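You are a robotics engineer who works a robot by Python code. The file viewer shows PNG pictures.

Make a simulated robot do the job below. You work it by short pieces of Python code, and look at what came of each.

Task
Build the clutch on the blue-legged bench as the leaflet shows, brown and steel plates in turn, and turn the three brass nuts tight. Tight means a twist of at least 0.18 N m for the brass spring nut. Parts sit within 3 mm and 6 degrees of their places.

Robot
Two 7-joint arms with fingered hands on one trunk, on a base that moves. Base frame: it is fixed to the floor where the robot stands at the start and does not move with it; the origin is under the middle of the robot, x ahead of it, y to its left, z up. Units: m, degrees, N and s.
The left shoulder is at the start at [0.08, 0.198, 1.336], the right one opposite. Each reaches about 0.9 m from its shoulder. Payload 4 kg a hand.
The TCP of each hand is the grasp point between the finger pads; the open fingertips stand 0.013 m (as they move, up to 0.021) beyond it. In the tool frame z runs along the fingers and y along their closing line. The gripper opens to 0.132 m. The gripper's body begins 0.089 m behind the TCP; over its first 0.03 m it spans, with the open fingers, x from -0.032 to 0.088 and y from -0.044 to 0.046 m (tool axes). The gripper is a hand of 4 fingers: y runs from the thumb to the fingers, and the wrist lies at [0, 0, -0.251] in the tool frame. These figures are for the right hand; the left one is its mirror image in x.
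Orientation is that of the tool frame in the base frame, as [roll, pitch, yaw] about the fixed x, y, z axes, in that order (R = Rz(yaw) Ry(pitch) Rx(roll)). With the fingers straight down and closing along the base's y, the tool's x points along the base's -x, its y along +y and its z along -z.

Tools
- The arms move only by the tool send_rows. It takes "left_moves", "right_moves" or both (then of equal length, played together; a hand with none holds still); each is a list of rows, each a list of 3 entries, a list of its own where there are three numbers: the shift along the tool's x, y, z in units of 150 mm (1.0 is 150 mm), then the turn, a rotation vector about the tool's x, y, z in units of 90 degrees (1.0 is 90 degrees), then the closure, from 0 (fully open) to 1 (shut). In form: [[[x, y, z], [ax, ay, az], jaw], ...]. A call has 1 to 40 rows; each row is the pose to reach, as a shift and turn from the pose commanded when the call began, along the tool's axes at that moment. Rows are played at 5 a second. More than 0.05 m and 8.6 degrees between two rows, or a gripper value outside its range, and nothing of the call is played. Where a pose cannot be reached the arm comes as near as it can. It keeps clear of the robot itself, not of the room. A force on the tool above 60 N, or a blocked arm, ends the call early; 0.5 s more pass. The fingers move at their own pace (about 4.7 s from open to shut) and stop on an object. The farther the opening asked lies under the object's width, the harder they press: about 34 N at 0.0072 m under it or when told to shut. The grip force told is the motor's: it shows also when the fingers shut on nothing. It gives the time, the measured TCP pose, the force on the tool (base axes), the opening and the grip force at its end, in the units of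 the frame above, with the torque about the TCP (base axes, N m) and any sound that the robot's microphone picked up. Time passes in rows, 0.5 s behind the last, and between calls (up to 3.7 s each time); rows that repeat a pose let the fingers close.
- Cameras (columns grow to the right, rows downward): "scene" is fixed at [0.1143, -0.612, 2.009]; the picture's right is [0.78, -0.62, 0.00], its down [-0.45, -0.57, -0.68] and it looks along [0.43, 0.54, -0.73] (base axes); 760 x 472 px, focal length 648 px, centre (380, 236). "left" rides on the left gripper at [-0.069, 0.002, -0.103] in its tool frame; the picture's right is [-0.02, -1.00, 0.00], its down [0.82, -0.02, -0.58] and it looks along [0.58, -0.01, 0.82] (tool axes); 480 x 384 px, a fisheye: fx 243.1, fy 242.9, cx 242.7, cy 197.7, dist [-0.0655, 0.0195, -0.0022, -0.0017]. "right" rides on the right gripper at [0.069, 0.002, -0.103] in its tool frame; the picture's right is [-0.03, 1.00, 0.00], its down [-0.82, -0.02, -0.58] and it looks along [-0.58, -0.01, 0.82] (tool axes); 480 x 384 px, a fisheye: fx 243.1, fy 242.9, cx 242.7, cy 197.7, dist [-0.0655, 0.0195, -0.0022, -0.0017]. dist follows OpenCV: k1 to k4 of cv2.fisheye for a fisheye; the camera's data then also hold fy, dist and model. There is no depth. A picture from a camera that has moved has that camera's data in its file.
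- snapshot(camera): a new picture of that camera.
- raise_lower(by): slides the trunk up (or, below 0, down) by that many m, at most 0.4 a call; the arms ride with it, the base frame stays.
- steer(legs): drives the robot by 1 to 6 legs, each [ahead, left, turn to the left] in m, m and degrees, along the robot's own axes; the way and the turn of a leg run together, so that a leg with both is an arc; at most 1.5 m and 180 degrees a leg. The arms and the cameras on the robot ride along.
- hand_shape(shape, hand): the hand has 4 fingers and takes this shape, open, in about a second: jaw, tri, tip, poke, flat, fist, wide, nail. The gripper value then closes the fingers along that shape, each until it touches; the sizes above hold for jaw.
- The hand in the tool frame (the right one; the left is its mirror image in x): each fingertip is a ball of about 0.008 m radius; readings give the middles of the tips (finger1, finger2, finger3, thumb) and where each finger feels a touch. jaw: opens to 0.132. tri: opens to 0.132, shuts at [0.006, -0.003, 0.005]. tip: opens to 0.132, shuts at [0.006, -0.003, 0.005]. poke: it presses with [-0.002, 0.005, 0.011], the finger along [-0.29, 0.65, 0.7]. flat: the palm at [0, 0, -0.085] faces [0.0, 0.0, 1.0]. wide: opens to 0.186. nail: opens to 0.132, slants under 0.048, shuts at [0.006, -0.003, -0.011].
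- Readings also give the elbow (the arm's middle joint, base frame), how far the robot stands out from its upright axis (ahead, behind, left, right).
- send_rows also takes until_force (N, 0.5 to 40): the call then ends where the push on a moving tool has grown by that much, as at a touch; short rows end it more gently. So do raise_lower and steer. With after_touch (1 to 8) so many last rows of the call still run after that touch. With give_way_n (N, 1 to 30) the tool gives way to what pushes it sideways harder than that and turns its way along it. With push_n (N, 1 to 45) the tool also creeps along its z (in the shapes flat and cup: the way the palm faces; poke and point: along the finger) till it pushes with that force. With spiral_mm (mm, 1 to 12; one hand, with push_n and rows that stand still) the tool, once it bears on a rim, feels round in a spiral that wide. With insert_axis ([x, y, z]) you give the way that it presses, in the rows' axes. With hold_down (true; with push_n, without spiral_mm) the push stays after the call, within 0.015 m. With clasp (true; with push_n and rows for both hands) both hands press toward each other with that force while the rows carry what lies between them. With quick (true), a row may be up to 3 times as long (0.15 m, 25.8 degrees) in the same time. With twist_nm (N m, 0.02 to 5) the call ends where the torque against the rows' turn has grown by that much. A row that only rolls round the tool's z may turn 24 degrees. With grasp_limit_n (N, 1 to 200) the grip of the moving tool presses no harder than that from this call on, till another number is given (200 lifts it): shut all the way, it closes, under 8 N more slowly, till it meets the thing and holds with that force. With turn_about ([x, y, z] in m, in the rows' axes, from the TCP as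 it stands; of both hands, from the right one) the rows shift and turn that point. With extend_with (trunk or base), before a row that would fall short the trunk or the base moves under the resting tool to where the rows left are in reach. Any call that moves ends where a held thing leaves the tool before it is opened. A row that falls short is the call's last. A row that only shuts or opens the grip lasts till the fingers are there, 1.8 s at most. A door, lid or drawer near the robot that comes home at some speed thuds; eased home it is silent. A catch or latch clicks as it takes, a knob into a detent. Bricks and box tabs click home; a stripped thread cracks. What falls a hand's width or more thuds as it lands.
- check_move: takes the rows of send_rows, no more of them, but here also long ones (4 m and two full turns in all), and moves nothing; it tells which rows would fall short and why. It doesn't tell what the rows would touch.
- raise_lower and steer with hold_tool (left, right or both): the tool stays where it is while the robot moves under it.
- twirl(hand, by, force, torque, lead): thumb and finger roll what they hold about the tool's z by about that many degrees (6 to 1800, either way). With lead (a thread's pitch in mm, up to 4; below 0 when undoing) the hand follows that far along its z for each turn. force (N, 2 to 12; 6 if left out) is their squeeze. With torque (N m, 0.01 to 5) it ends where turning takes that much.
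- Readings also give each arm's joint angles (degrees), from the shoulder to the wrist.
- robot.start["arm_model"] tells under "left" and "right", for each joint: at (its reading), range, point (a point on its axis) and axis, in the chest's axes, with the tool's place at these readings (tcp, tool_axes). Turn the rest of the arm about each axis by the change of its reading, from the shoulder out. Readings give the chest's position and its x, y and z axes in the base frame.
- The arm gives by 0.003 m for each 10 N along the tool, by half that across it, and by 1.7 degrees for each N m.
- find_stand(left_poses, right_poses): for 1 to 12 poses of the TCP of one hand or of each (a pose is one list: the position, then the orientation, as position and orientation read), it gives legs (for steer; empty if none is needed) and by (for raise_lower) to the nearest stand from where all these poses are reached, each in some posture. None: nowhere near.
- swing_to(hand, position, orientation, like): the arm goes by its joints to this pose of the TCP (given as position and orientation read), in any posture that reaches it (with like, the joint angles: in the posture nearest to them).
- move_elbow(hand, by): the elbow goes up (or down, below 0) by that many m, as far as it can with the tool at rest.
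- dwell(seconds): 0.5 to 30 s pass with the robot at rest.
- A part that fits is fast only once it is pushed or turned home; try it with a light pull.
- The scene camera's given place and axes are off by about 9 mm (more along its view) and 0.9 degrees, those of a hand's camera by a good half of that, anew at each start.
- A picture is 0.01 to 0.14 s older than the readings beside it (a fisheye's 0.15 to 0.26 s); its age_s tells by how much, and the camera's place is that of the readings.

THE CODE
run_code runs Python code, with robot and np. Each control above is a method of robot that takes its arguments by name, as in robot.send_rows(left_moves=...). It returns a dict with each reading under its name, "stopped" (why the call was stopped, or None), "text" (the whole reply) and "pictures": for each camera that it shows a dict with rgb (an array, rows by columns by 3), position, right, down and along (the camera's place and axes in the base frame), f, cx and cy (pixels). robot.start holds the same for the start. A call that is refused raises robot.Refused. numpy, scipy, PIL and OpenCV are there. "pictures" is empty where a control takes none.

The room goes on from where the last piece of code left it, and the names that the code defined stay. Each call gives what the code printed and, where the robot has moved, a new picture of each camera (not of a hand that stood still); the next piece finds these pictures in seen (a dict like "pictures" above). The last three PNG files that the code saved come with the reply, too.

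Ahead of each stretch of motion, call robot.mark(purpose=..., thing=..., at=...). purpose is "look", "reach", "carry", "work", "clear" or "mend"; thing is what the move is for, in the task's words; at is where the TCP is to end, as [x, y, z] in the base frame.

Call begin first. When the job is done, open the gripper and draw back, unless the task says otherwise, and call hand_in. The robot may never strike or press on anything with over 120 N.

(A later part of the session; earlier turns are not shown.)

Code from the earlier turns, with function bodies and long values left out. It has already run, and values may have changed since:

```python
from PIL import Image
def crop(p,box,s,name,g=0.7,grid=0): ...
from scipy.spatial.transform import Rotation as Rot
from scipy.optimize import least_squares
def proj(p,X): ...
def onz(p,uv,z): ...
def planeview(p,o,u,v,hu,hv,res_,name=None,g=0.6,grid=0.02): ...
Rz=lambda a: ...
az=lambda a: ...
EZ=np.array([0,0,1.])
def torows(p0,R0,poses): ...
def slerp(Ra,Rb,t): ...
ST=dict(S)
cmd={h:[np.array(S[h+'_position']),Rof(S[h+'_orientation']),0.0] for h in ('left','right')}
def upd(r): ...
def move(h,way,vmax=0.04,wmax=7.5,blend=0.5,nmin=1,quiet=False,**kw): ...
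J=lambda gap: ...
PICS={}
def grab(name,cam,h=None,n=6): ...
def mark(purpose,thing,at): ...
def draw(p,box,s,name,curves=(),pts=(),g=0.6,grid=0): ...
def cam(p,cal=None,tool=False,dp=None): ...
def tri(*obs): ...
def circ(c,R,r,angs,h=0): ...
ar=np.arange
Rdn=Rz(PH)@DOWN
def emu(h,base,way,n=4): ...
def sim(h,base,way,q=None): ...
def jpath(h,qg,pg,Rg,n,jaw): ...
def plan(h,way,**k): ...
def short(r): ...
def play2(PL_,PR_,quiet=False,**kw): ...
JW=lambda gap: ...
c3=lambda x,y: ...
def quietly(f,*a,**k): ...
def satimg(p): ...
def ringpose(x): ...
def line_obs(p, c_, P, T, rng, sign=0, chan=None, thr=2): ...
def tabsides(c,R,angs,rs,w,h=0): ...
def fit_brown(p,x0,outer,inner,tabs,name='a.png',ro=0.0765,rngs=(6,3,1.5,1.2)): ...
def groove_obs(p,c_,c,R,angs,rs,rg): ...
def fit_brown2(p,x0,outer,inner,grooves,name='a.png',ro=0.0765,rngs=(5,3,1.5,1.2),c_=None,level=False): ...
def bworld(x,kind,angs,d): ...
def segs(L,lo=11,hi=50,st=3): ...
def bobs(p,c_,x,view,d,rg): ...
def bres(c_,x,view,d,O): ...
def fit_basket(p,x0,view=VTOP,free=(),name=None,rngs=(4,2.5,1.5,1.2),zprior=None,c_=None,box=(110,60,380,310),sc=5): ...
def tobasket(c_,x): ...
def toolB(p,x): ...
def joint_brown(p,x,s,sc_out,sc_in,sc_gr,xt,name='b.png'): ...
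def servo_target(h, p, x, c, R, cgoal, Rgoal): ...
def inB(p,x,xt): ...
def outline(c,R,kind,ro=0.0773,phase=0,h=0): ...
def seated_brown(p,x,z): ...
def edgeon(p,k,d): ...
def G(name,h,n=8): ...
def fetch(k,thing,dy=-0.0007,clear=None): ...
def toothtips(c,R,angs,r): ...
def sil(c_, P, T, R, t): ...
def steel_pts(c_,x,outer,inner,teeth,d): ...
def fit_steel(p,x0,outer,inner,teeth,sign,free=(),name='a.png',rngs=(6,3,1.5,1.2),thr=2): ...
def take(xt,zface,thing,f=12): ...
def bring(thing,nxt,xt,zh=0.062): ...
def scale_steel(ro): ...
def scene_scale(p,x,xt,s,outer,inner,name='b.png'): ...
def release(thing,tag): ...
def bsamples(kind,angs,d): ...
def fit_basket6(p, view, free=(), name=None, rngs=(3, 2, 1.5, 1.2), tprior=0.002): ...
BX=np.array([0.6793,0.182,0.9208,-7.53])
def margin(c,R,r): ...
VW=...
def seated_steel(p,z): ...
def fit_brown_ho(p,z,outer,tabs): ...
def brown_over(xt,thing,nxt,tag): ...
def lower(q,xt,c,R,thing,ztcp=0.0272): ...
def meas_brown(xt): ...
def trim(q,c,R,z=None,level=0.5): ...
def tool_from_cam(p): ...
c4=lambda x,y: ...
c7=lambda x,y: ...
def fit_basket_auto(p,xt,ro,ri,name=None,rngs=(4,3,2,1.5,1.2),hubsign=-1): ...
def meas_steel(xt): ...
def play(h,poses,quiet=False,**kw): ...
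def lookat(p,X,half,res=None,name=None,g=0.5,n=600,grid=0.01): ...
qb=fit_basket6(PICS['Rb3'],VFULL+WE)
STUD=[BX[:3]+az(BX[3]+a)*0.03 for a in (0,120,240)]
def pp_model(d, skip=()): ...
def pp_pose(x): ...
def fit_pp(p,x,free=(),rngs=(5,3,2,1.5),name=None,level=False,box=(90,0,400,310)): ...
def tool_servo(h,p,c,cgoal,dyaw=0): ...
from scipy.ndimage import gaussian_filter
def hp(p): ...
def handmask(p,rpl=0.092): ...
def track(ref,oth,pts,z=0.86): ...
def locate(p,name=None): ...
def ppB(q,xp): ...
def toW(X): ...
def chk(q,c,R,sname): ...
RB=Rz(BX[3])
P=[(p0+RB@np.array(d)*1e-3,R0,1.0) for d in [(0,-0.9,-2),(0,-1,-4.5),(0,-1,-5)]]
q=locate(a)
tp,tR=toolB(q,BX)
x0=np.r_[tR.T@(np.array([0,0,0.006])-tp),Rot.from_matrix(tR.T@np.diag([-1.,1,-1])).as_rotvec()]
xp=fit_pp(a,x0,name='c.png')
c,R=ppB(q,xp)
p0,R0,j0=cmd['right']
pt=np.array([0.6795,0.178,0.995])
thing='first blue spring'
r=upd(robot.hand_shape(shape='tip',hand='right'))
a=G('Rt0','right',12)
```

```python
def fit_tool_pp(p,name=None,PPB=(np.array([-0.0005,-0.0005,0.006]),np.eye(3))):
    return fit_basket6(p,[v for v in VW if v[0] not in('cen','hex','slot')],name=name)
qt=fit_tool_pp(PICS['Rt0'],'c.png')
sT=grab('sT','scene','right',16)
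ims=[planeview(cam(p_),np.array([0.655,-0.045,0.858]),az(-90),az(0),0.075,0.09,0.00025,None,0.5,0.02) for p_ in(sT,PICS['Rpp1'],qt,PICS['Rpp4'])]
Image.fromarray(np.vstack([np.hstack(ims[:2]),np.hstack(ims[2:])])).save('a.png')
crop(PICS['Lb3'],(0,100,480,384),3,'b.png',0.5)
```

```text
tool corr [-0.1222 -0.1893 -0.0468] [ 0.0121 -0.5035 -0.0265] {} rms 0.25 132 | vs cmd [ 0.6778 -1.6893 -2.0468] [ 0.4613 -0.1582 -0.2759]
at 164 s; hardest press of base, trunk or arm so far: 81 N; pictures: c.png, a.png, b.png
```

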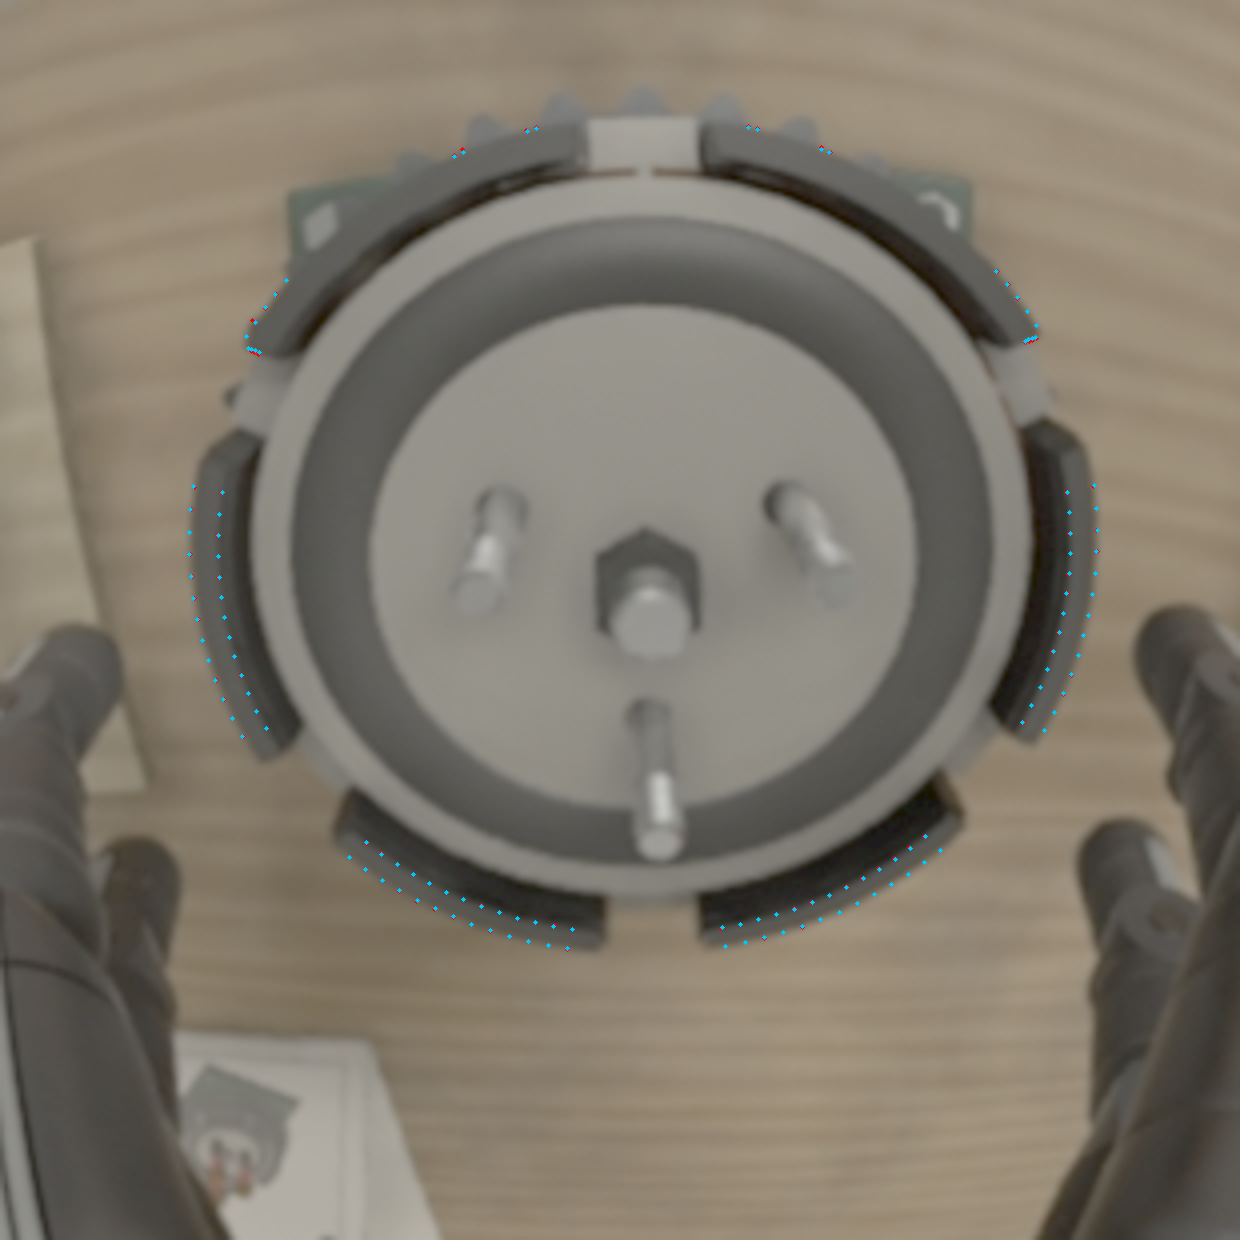

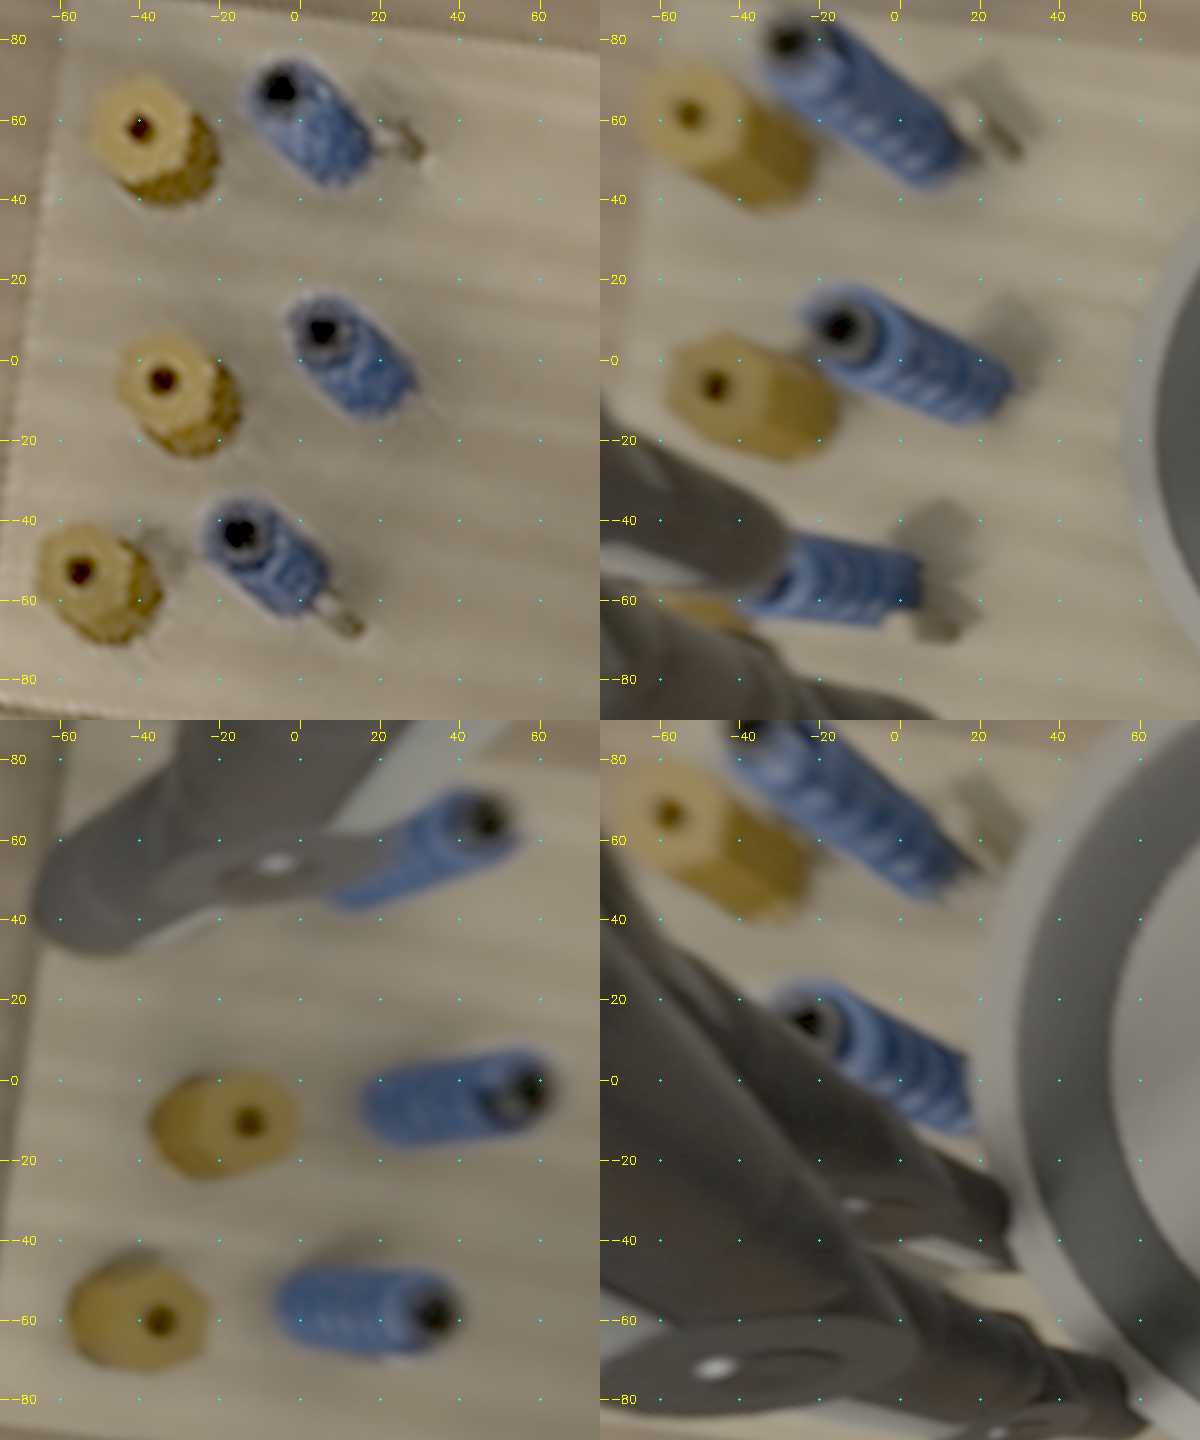

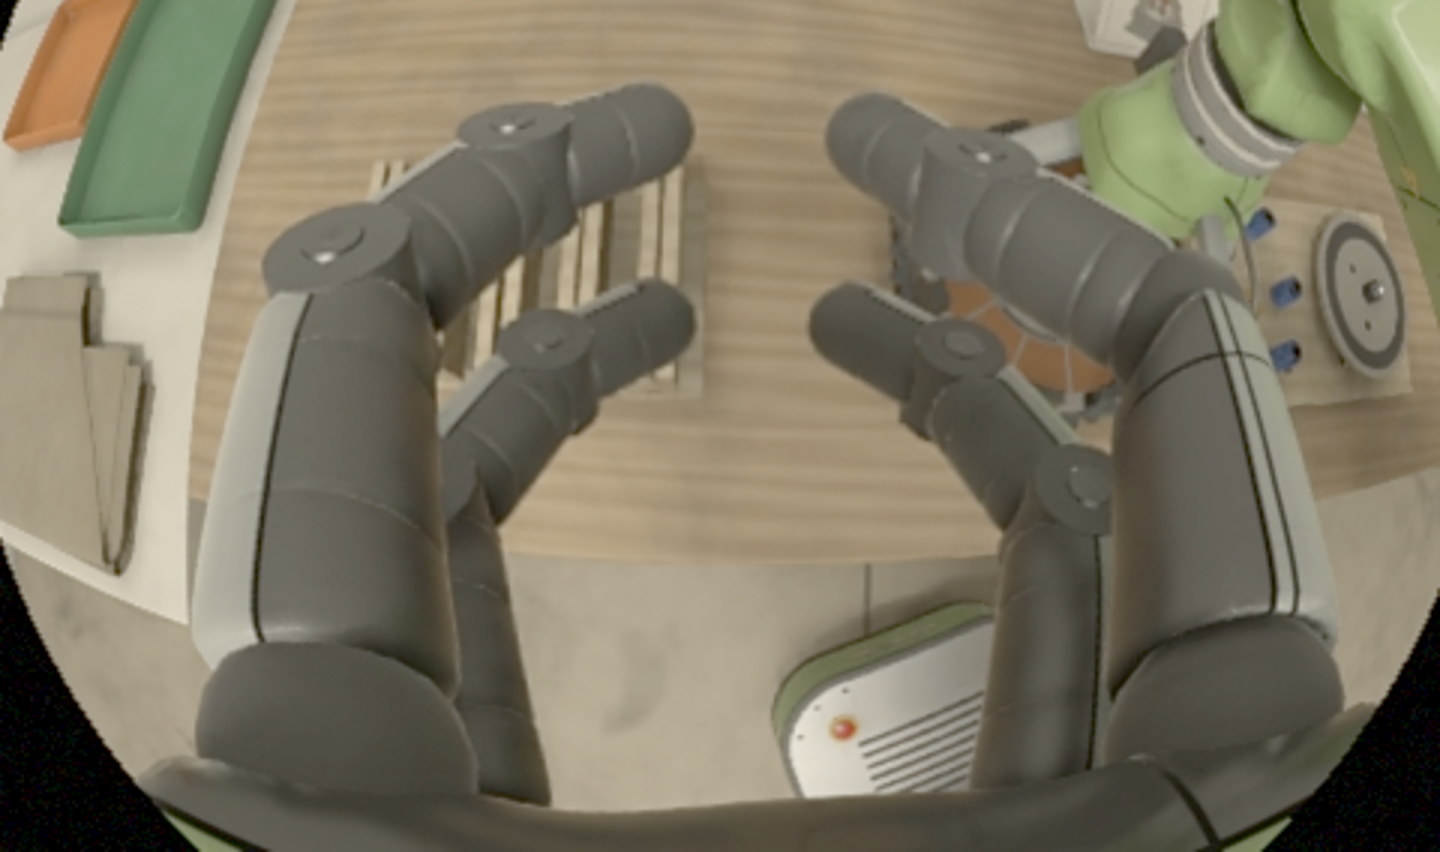

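```python
SPR=[np.array([0.7065,-0.0555]),np.array([0.648,-0.066]),np.array([0.5995,-0.0455])]
NUT=[np.array([0.704,-0.0145]),np.array([0.6415,-0.020]),np.array([0.595,0.0])]
PEG=[np.array([0.708,-0.073]),np.array([0.588,-0.057])]
PIN=np.array([0.018,0,0.005])
Rs=Rz(-35)@Rdn; pg=np.r_[SPR[0],0.878]-Rs@PIN
p0,R0,j0=cmd['right']
way=[(np.array([0.70,0.04,0.992]),slerp(R0,Rs,0.6),J(0.06)),(pg+[0,0.015,0.065],Rs,J(0.036)),(pg+[0,0,0.03],Rs,J(0.036))]
mark('reach',thing,pg)
print(len(plan('right',way,vmax=0.022)))
r=move('right',way,vmax=0.022)
a=G('Rs1','right',12); crop(a,(90,40,400,310),4,'a.png',0.5)
```

```text
15
time_s: 168.3
right_position: [0.7174, -0.0674, 0.9107]
right_orientation: [-179.8, -0.2, 137.4]
right_ft_force: [-0.3, 0.5, 0.2]
right_ft_torque: [-0.01, -0.03, 0.02]
right_finger_gap: 0.0351
right_gripper_force: 0.1
right_fingertips: [[0.0185, 0.0264, 0.0053], [-0.0188, 0.0261, 0.0055], [-0.018, -0.0263, 0.0056], [0.0176, -0.0261, 0.0053]]
right_joint angles: [10.7, 9.0, 71.2, 18.5, 42.4, -122.5, -3.8]
right joints allow a turn about the tool's z of: [180.0, -190.0]
chest position: [0.0947, 0.0992, 1.3128]
hardest press of base, trunk or arm so far: 81 N
stops so far: 2
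stopped None err mm [-2.4239  0.2026 -2.3   ] deg [-0.0127  0.2826 -0.3497]
at 168 s; hardest press of base, trunk or arm so far: 81 N; pictures: scene, right, a.png
```

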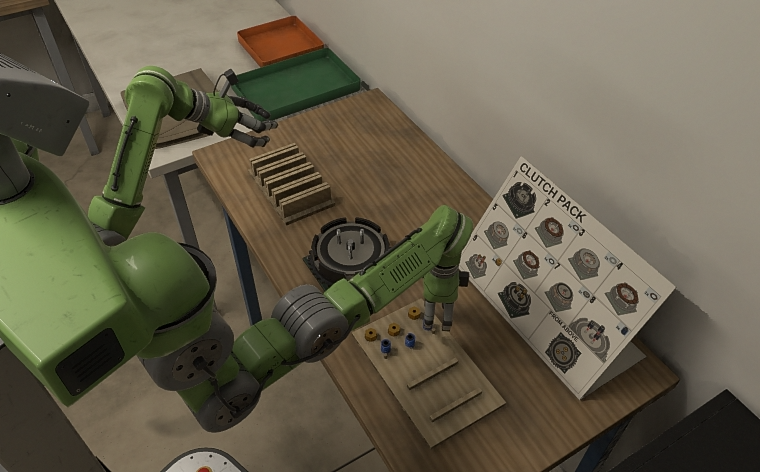

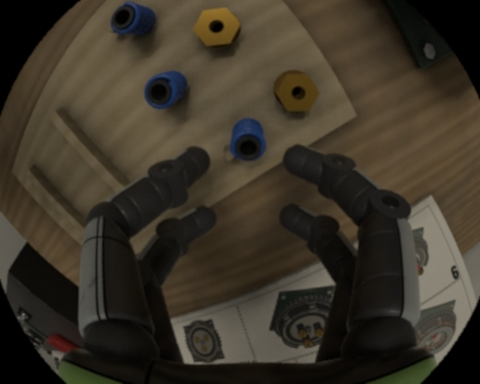

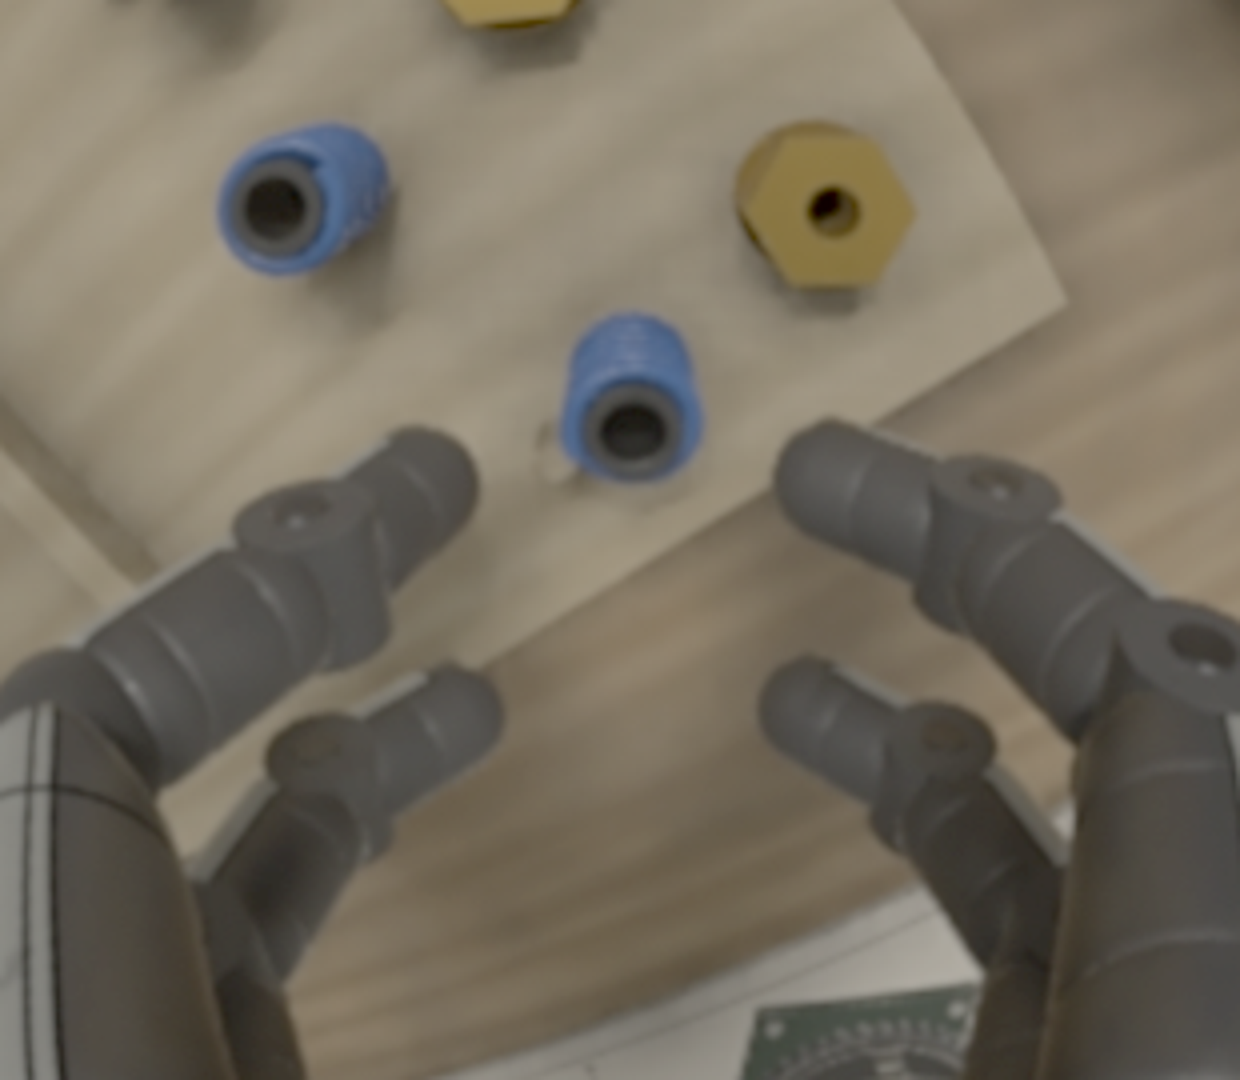

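```python
def darkc(p,X,r=0.006):
    c_=cam(p); uv=proj(c_,X)[0]; rad=r/np.linalg.norm(X-c_['position'])*c_['f']; g=p['f32'].mean(-1); Y,Xx=np.mgrid[:g.shape[0],:g.shape[1]]
    m=np.hypot(Xx-uv[0],Y-uv[1])<rad*1.3; gs=gaussian_filter(g,max(0.7,rad*0.35)); i=np.argmin(np.where(m,gs,1e9)); uv=np.array([Xx.ravel()[i],Y.ravel()[i]],float)
    for it in range(4):
        m=np.hypot(Xx-uv[0],Y-uv[1])<rad; th=np.percentile(g[m],65); w=np.clip((th-g)/(th-g[m].min())*2,0,1)*m; uv=np.array([(w*Xx).sum(),(w*Y).sum()])/w.sum()
    return c_,uv
a=PICS['Rs1']
V={'s0':[a,PICS['Rpp1'],qt,sT],'s1':[a,PICS['Rpp1'],qt,qb,sT],'s2':[a,qt,qb,sT],'n0':[a,PICS['Rpp1'],sT,PICS['R26']],'n1':[a,PICS['Rpp1'],qt,qb,sT],'n2':[a,qt,qb,sT]}
TOP={}
for k,ps in V.items():
    X=np.r_[(SPR if k[0]=='s' else NUT)[int(k[1])],0.887 if k[0]=='s' else 0.873]
    TOP[k],res=tri(*[darkc(p,X,0.0065 if k[0]=='s' else 0.006) for p in ps]); print(k,TOP[k],res)
ims=[planeview(cam(a),TOP[k],az(-90),az(0),0.022,0.022,0.0001,None,0.5,0.005) for k in V]
Image.fromarray(np.vstack([np.hstack(ims[:3]),np.hstack(ims[3:])])).save('a.png')
ims=[lookat(p,TOP[k]-[0,0,0.01],0.022,n=440,grid=0.005) for p,k in[(PICS['Rpp2'],'s0'),(PICS['Rpp1'],'s1'),(qb,'s1'),(PICS['Rpp2'],'n0'),(PICS['Rpp1'],'n1'),(qb,'n1')]]
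Image.fromarray(np.vstack([np.hstack(ims[:3]),np.hstack(ims[3:])])).save('b.png')
```

```text
s0 [ 0.7064 -0.0553  0.8851] [0.5, 1.3, 1.7, 2.1]
s1 [ 0.6466 -0.0653  0.8877] [0.9, 1.5, 1.7, 5.7, 0.8]
s2 [ 0.5989 -0.0448  0.8874] [0.3, 0.6, 0.7, 0.7]
n0 [ 0.7055 -0.0139  0.8654] [2.0, 8.1, 4.4, 7.3]
n1 [ 0.6424 -0.0184  0.8728] [0.4, 1.0, 0.5, 0.8, 0.3]
n2 [ 0.5827 -0.0264  0.9325] [33.3, 61.7, 64.1, 11.3]
at 168 s; hardest press of base, trunk or arm so far: 81 N; pictures: a.png, b.png
```

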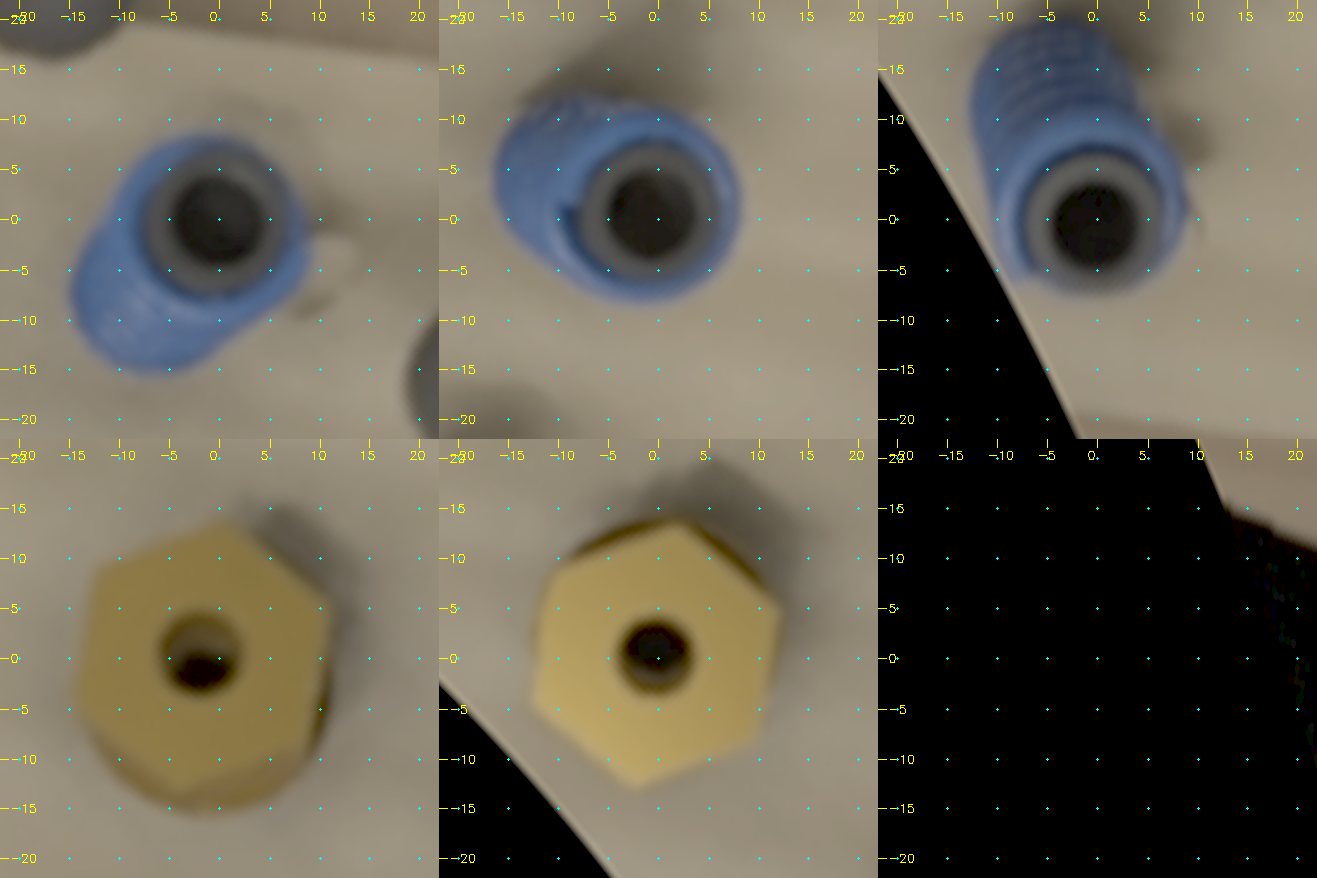

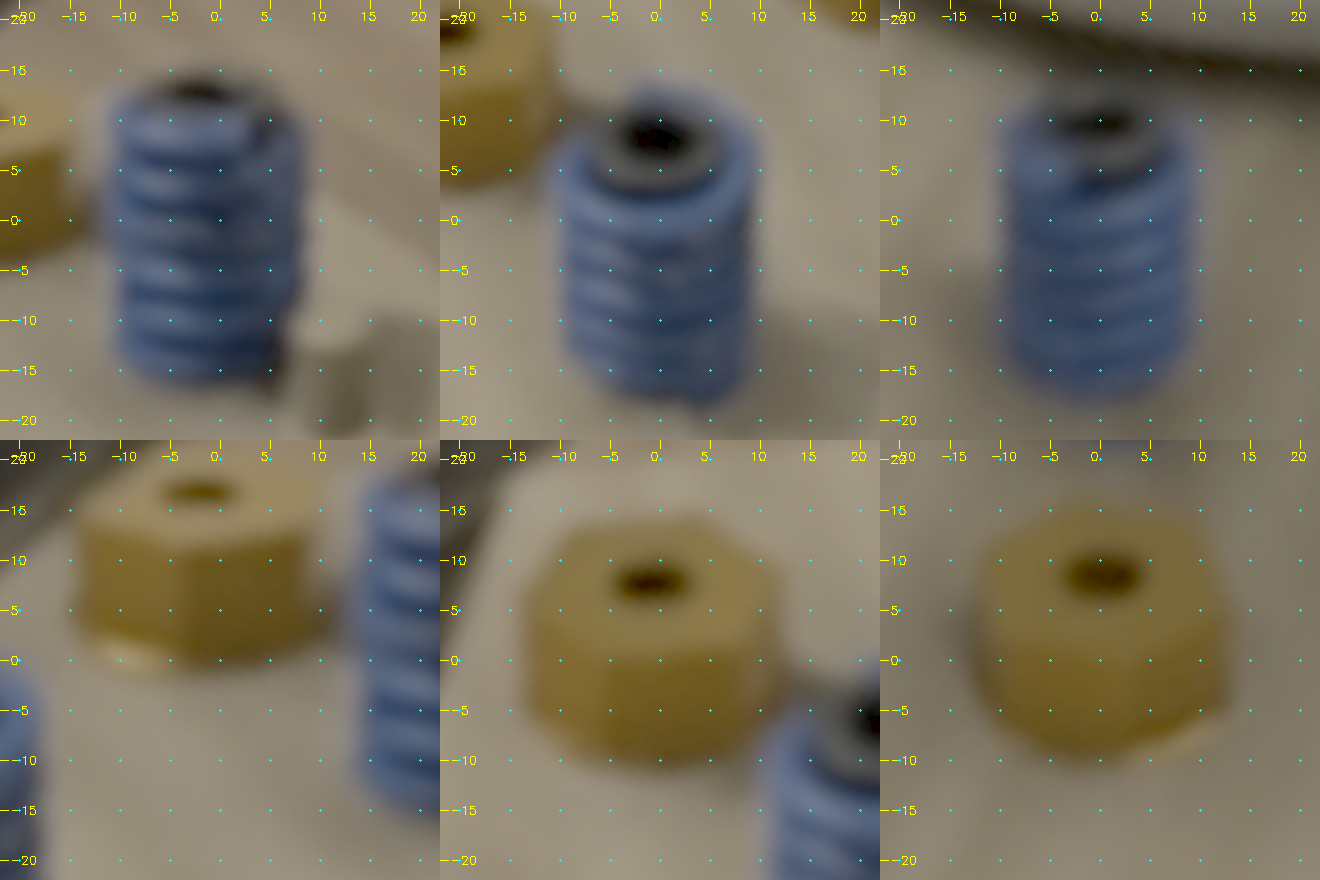

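```python
def ballsil(c_,X,r=0.008):
    d=X-c_['position']; d/=np.linalg.norm(d); u=np.cross(d,[1,0,0]); u/=np.linalg.norm(u); return proj(c_,circ(X,np.c_[u,np.cross(d,u),d],r,ar(0,361,10)))
SD=dict(rb=0.0044,rs=0.007,ro=0.0095,L=0.028)
def spring_model(x,c_,d):
    # x: top centre (tool frame), lean toward tool x and y (axis from top to bottom)
    t=x[:3]; n=np.array([x[3],x[4],1.]); n/=np.linalg.norm(n); v=c_['position']-t; e=v-(v@n)*n; D_=np.linalg.norm(e); e/=D_; f=np.cross(n,e)
    rad=lambda a:np.cos(np.radians(a))*e+np.sin(np.radians(a))*f
    P=[];D=[];T=[];K=[]
    for a in ar(0,360,15): P+=[t+rad(a)*d['rb']];D+=[rad(a+90)];T+=[rad(a)];K+=['bore']
    a0=np.degrees(np.arccos(d['ro']/D_))
    for s in(-1,1):
        for h in np.linspace(0.004,d['L']-0.003,12): P+=[t+n*h+rad(s*a0)*d['ro']];D+=[n];T+=[-rad(s*a0)];K+=['side']
    for a in ar(-60,61,8): P+=[t+n*d['L']+rad(a)*(d['ro']-0.0006)];D+=[rad(a+90)];T+=[-rad(a)];K+=['bot']
    return np.array(P),np.array(D),np.array(T),np.array(K)
def fit_spring(p,x,ztop=None,held=False,name=None,free=(),rngs=(5,3,2,1.5),zt_tool=None):
    c_=cam(p,tool=True); y=np.r_[x[:5],[SD[k] for k in free]]; mk=lambda y:{**SD,**dict(zip(free,y[5:]))}; dn=-p['tR'].T@EZ
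    for rg in rngs:
        P,D,T,K=spring_model(y,c_,mk(y)); k,e,n=line_obs(p,c_,(P,D),T,rg,1,thr=1.5)
        k2,e2,_=line_obs(p,c_,(P,D),T,rg,1,chan=[-0.5,0,0.5],thr=2); m=K!='bore'; k[m]=k2[m]; e[m]=e2[m]
        if held:
            V=P-c_['position']; V/=np.linalg.norm(V,axis=1)[:,None]
            for t in p['tips'][[0,3]]: k&=~m|(np.linalg.norm(np.cross(V,t-c_['position']),axis=1)>0.0095)
        def res(y):
            r=[((proj(c_,spring_model(y,c_,mk(y))[0])-e)*n).sum(1)[k]]
            if ztop is not None: r+=[[((p['tp']+p['tR']@y[:3])[2]-ztop)*5000]]
            if zt_tool is not None: r+=[[(y[2]-zt_tool)*1000]]
            if not held: r+=[(y[3:5]-dn[:2])*500]
            return np.concatenate(r)
        s=least_squares(res,y,loss='soft_l1',f_scale=0.4,x_scale=0.001); y=s.x
    n_=np.array([y[3],y[4],1.]); n_/=np.linalg.norm(n_)
    print('spring top in tool',y[:3]*1e3,'lean deg',np.degrees(y[3:5]),'bottom',(y[:3]+n_*mk(y)['L'])*1e3,dict(zip(free,np.round(y[5:]*1e3,2))),'rms %.2f'%np.std(s.fun),{str(a):int((K[k]==a).sum()) for a in sorted(set(K))})
    if name: draw(p,(180,90,315,210),9,name,curves=[ballsil(c_,t) for t in p['tips'][[0,3]]],pts=[e[k],proj(c_,spring_model(y,c_,mk(y))[0])],g=0.5)
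    return y[:5]
a=PICS['Rs1']; xs=fit_spring(a,np.r_[a['tR'].T@(TOP['s0']-a['tp']),0,0],ztop=0.8865,free=('rb','ro','L'),name='a.png')
```

```text
spring top in tool [17.129   1.534  24.2549] lean deg [-0.1988  0.1931] bottom [17.0274  1.6327 53.5609] {'rb': np.float64(4.65), 'ro': np.float64(10.07), 'L': np.float64(29.31)} rms 0.19 {'bore': 24, 'bot': 16, 'side': 24}
at 168 s; hardest press of base, trunk or arm so far: 81 N; pictures: a.png
```

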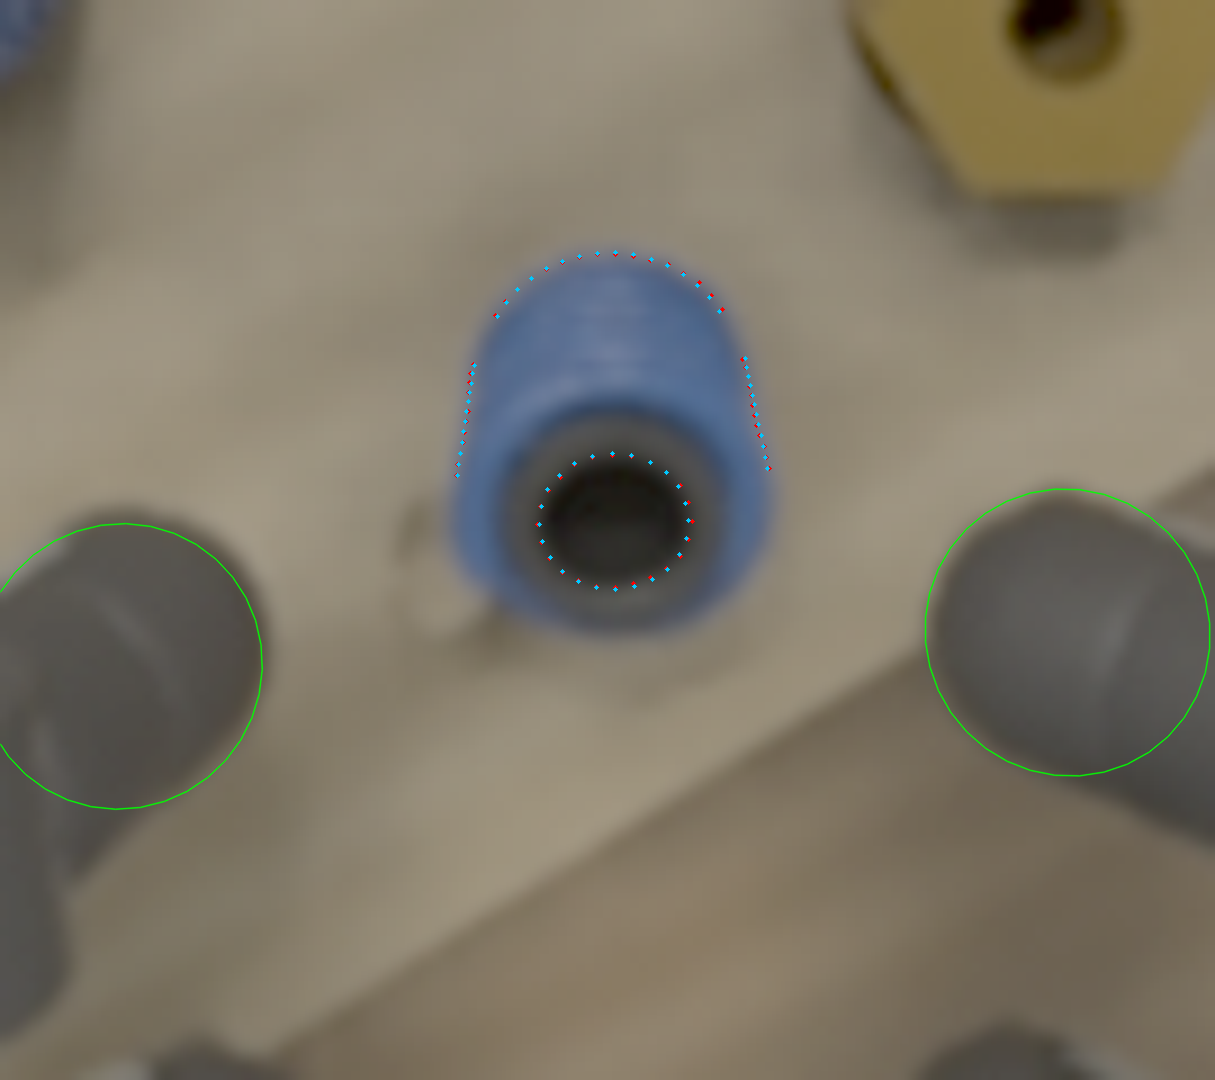

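```python
SD.update(rb=0.00465,ro=0.01005,L=0.0295)
SG=np.array([0.018,0.0003,-0.003])
pt,Rt=tool_servo('right',a,xs[:3],SG)
mark('reach',thing,pt)
r=move('right',[(pt,Rt,J(0.029))],vmax=0.012,blend=0.3,quiet=True)
a=G('Rs2','right',12); xs=fit_spring(a,np.r_[SG,0,0],ztop=0.8865,name='a.png'); print(a['tp'],ST['right_finger_gap'])
_=fit_spring(a,xs)
```

```text
spring top in tool [17.2915  0.1223 -1.6012] lean deg [-0.1711  0.2929] bottom [17.2034  0.2732 27.8983] {} rms 1.10 {'bore': 24, 'bot': 16, 'side': 24}
[ 0.7196 -0.0687  0.8866] 0.0296
spring top in tool [18.1409  0.1293 -3.5312] lean deg [-0.2064  0.286 ] bottom [18.0346  0.2765 25.9683] {} rms 0.25 {'bore': 24, 'bot': 16, 'side': 24}
at 170 s; hardest press of base, trunk or arm so far: 81 N; pictures: scene, right, a.png
```

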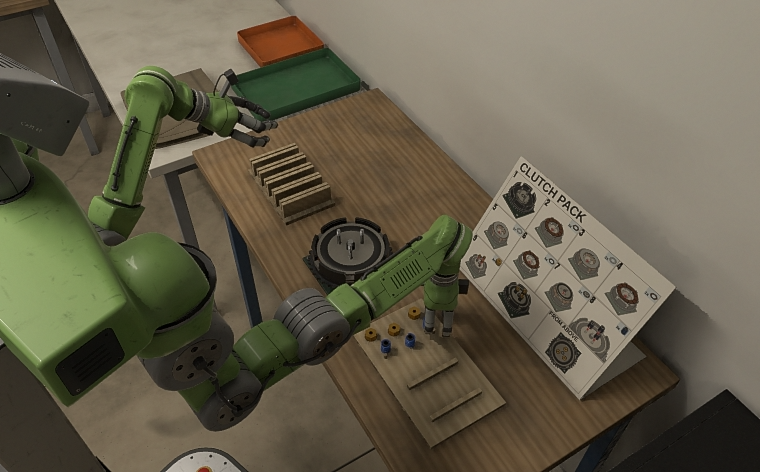

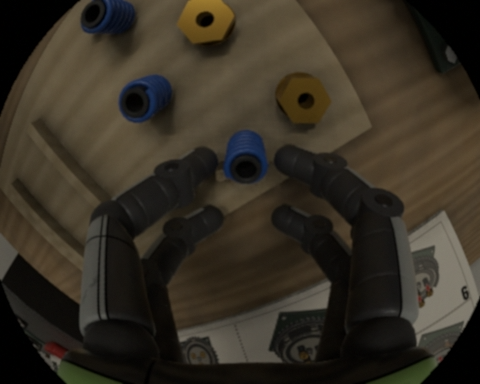

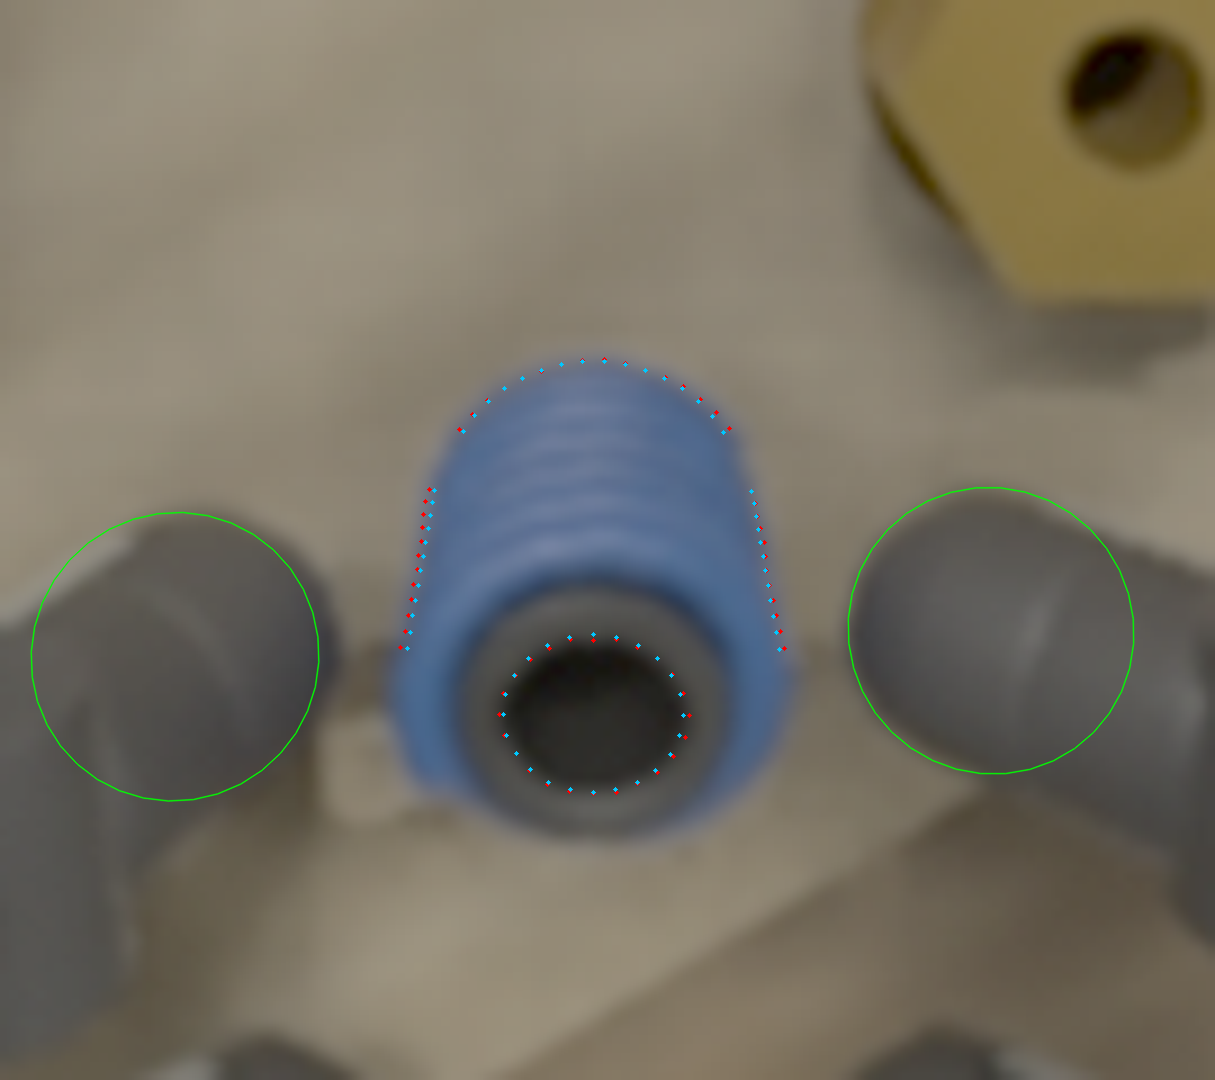

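```python
p0,R0,_=cmd['right']
r=play('right',[(p0,R0,1.0)],grasp_limit_n=8)
a=G('Rs3','right',12); xs=fit_spring(a,np.r_[SG,0,0],held=True,name='a.png')
```

```text
time_s: 171.6
right_position: [0.7195, -0.0686, 0.8865]
right_orientation: [-179.7, -0.2, 137.3]
right_ft_force: [-0.2, -0.1, 0.0]
right_mean force: [-0.04, 0.08, -0.01]
right_ft_torque: [0.0, 0.0, 0.06]
right_finger_gap: 0.0106
right_gripper_force: 7.9
right_fingertips: [[0.0178, 0.0143, 0.0051], [-0.0184, 0.0078, 0.0048], [-0.0176, -0.0041, 0.0051], [0.0191, -0.0164, 0.0043]]
right_touch: [[0.0178, 0.009, 0.0046], -, -, [0.019, -0.0126, 0.0055]]
right_joint angles: [10.7, 9.8, 66.6, 19.3, 39.8, -118.0, -6.4]
right joints allow a turn about the tool's z of: [180.0, -180.0]
chest position: [0.0948, 0.0993, 1.3128]
hardest press of base, trunk or arm so far: 81 N
stops so far: 2
stopped None err mm [-1.7983 -1.3252  0.7549] deg [-0.0862  0.3501 -0.4495]
spring top in tool [ 26.8423   0.3026 -22.0186] lean deg [-5.8537 -0.4971] bottom [23.8441  0.0479  7.3275] {} rms 0.56 {'bore': 13, 'bot': 16, 'side': 1}
at 172 s; hardest press of base, trunk or arm so far: 81 N; pictures: scene, right, a.png
```

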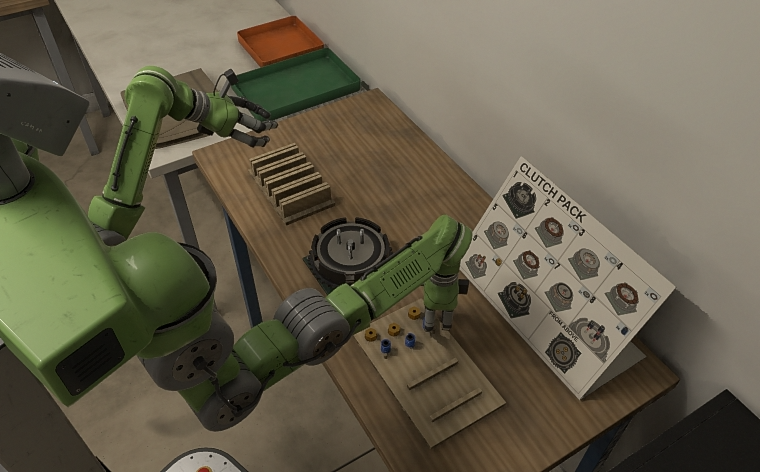

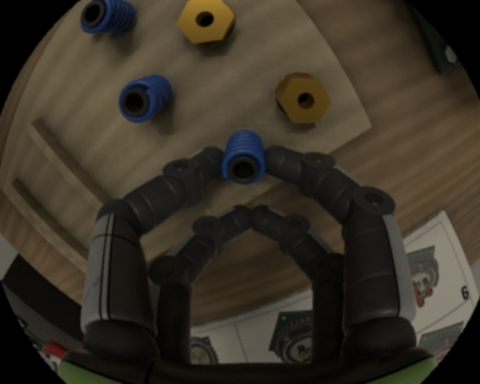

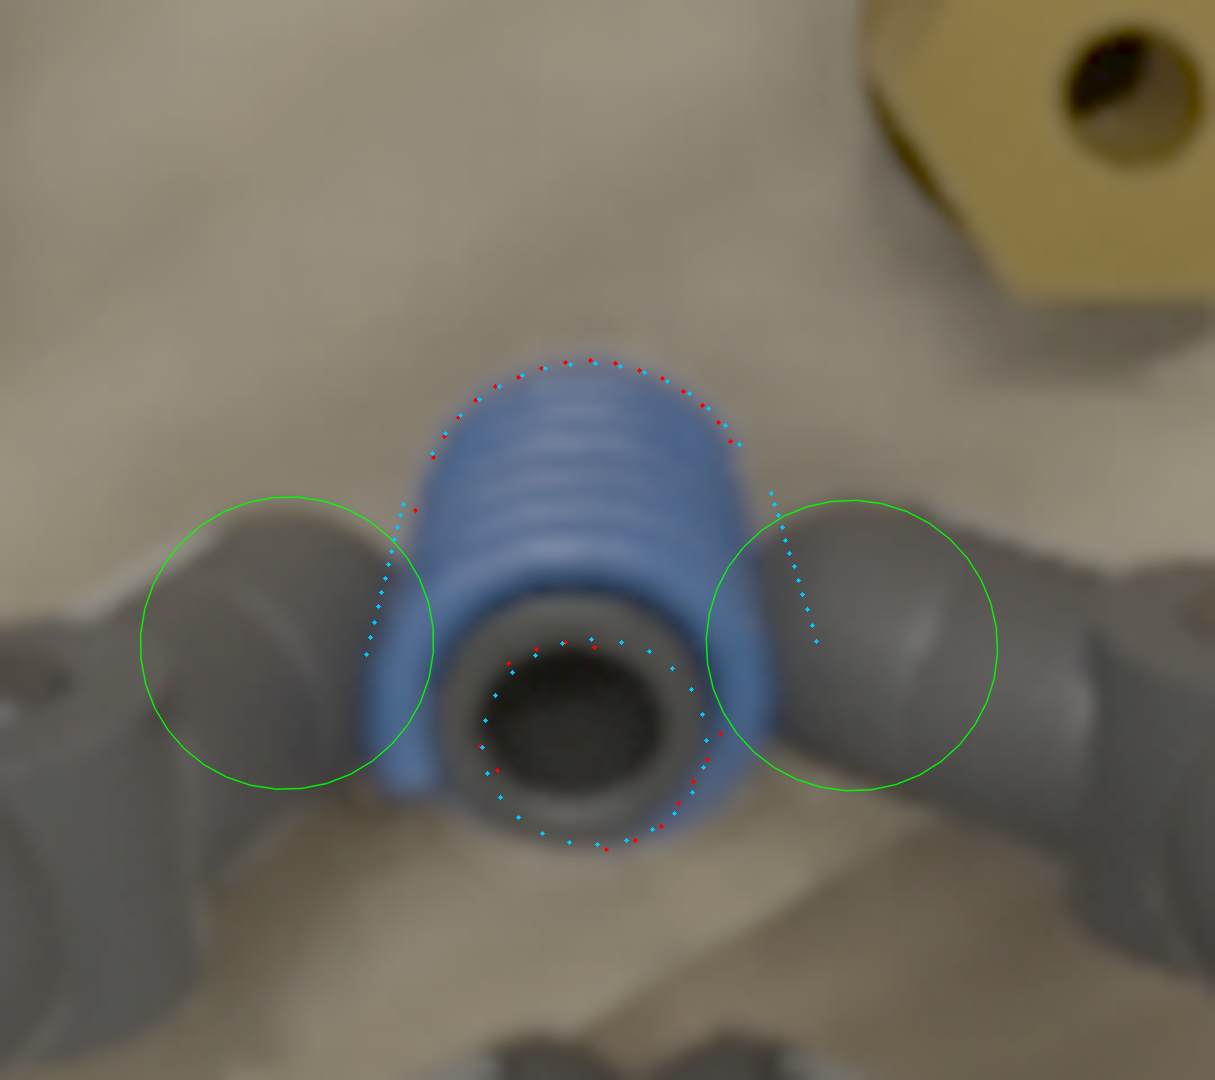

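```python
def held_spring(p,zt=-0.0035,name=None,x0=None):
    c_=cam(p,tool=True); g=gaussian_filter(p['f32'].mean(-1),4)-gaussian_filter(p['f32'].mean(-1),9); b=p['f32'][...,2]-p['f32'][...,0]
    Y,X=np.mgrid[:384,:480]; u0=proj(c_,[0.018,0,zt])[0]; i=np.argmin(np.where(np.hypot(X-u0[0],Y-u0[1])<9,g,1e9)); t=onz(c_,[X.ravel()[i],Y.ravel()[i]],zt)[0]
    return fit_spring(p,np.r_[t,(0,0) if x0 is None else x0[3:5]],held=True,name=name,zt_tool=zt,rngs=(3.5,3,3,2,1.5))
xs=held_spring(a,name='a.png')
def stud(i,h): return STUD[i]+EZ*h
base=(0.0948,0.0993,11.8,-0.022)
for yaw in(-35,-10,20):
    Rt=Rz(yaw)@Rdn; pt=stud(0,0.055)-Rt@np.array([0.018,0,0.026]); p0,R0,_=cmd['right']
    way=[(p0+[0,0,0.05],R0,1.0),(np.array([0.722,0.05,1.0]),slerp(R0,Rt,0.6),1.0),(pt+[0,-0.01,0.006],Rt,1.0),(pt,Rt,1.0)]
    print(yaw,pt,robot.check_move(right_moves=torows(p0,R0,plan('right',way)))['text'][:300]); sim('right',base,[(w[0],w[1]) for w in way])
```

```text
spring top in tool [17.9013 -1.0069 -3.6098] lean deg [0.2826 1.4917] bottom [18.0468 -0.2392 25.8799] {} rms 0.29 {'bore': 24, 'bot': 16, 'side': 5}
-35 [0.7224 0.166  1.0018] every row is in reach
right fingertips at the last pose, as now bent (base frame): [[0.718, 0.187, 0.996], [0.741, 0.158, 0.996], [0.733, 0.15, 0.996], [0.698, 0.164, 0.996]]
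    [  11.   11.   73.   17.   44. -125.   -2.] 0.0 [ 0.4148 -0.074   1.1666]
    [  -2.   20.   76.    8.   48. -131.   14.] 0.0 [ 0.4266 -0.0244  1.2112]
    [ -13.   34.   64.    4.   45. -127.   22.] 0.0 [0.4443 0.0282 1.2318]
    [ -14.   35.   61.    5.   44. -126.   22.] 0.0 [0.4461 0.0336 1.2303]
-10 [0.7262 0.1727 1.0018] every row is in reach
right fingertips at the last pose, as now bent (base frame): [[0.713, 0.19, 0.996], [0.746, 0.174, 0.996], [0.742, 0.162, 0.996], [0.704, 0.161, 0.996]]
    [  11.   11.   73.   17.   44. -125.   -2.] 0.0 [ 0.4148 -0.074   1.1666]
    [  -2.   20.   75.   10.   49. -133.    1.] 0.0 [ 0.4273 -0.0242  1.2059]
    [ -13.   36.   59.    8.   46. -129.   -1.] 0.0 [0.4497 0.033  1.226 ]
    [ -14.   37.   56.    9.   46. -128.   -1.] 0.0 [0.4514 0.0384 1.2247]
20 [0.7266 0.182  1.0018] every row is in reach
right fingertips at the last pose, as now bent (base frame): [[0.706, 0.19, 0.996], [0.742, 0.192, 0.996], [0.745, 0.181, 0.996], [0.713, 0.16, 0.996]]
    [  11.   11.   73.   17.   44. -125.   -2.] 0.0 [ 0.4148 -0.074   1.1666]
    [  -2.   20.   73.   14.   51. -135.  -16.] 0.0 [ 0.4283 -0.024   1.1995]
    [ -14.   37.   54.   13.   48. -132.  -29.] 0.0 [0.4528 0.0387 1.2181]
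    [ -15.   38.   52.   13.   47. -130.  -29.] 0.0 [0.4544 0.0442 1.2171]
at 172 s; hardest press of base, trunk or arm so far: 81 N; pictures: scene, a.png
```

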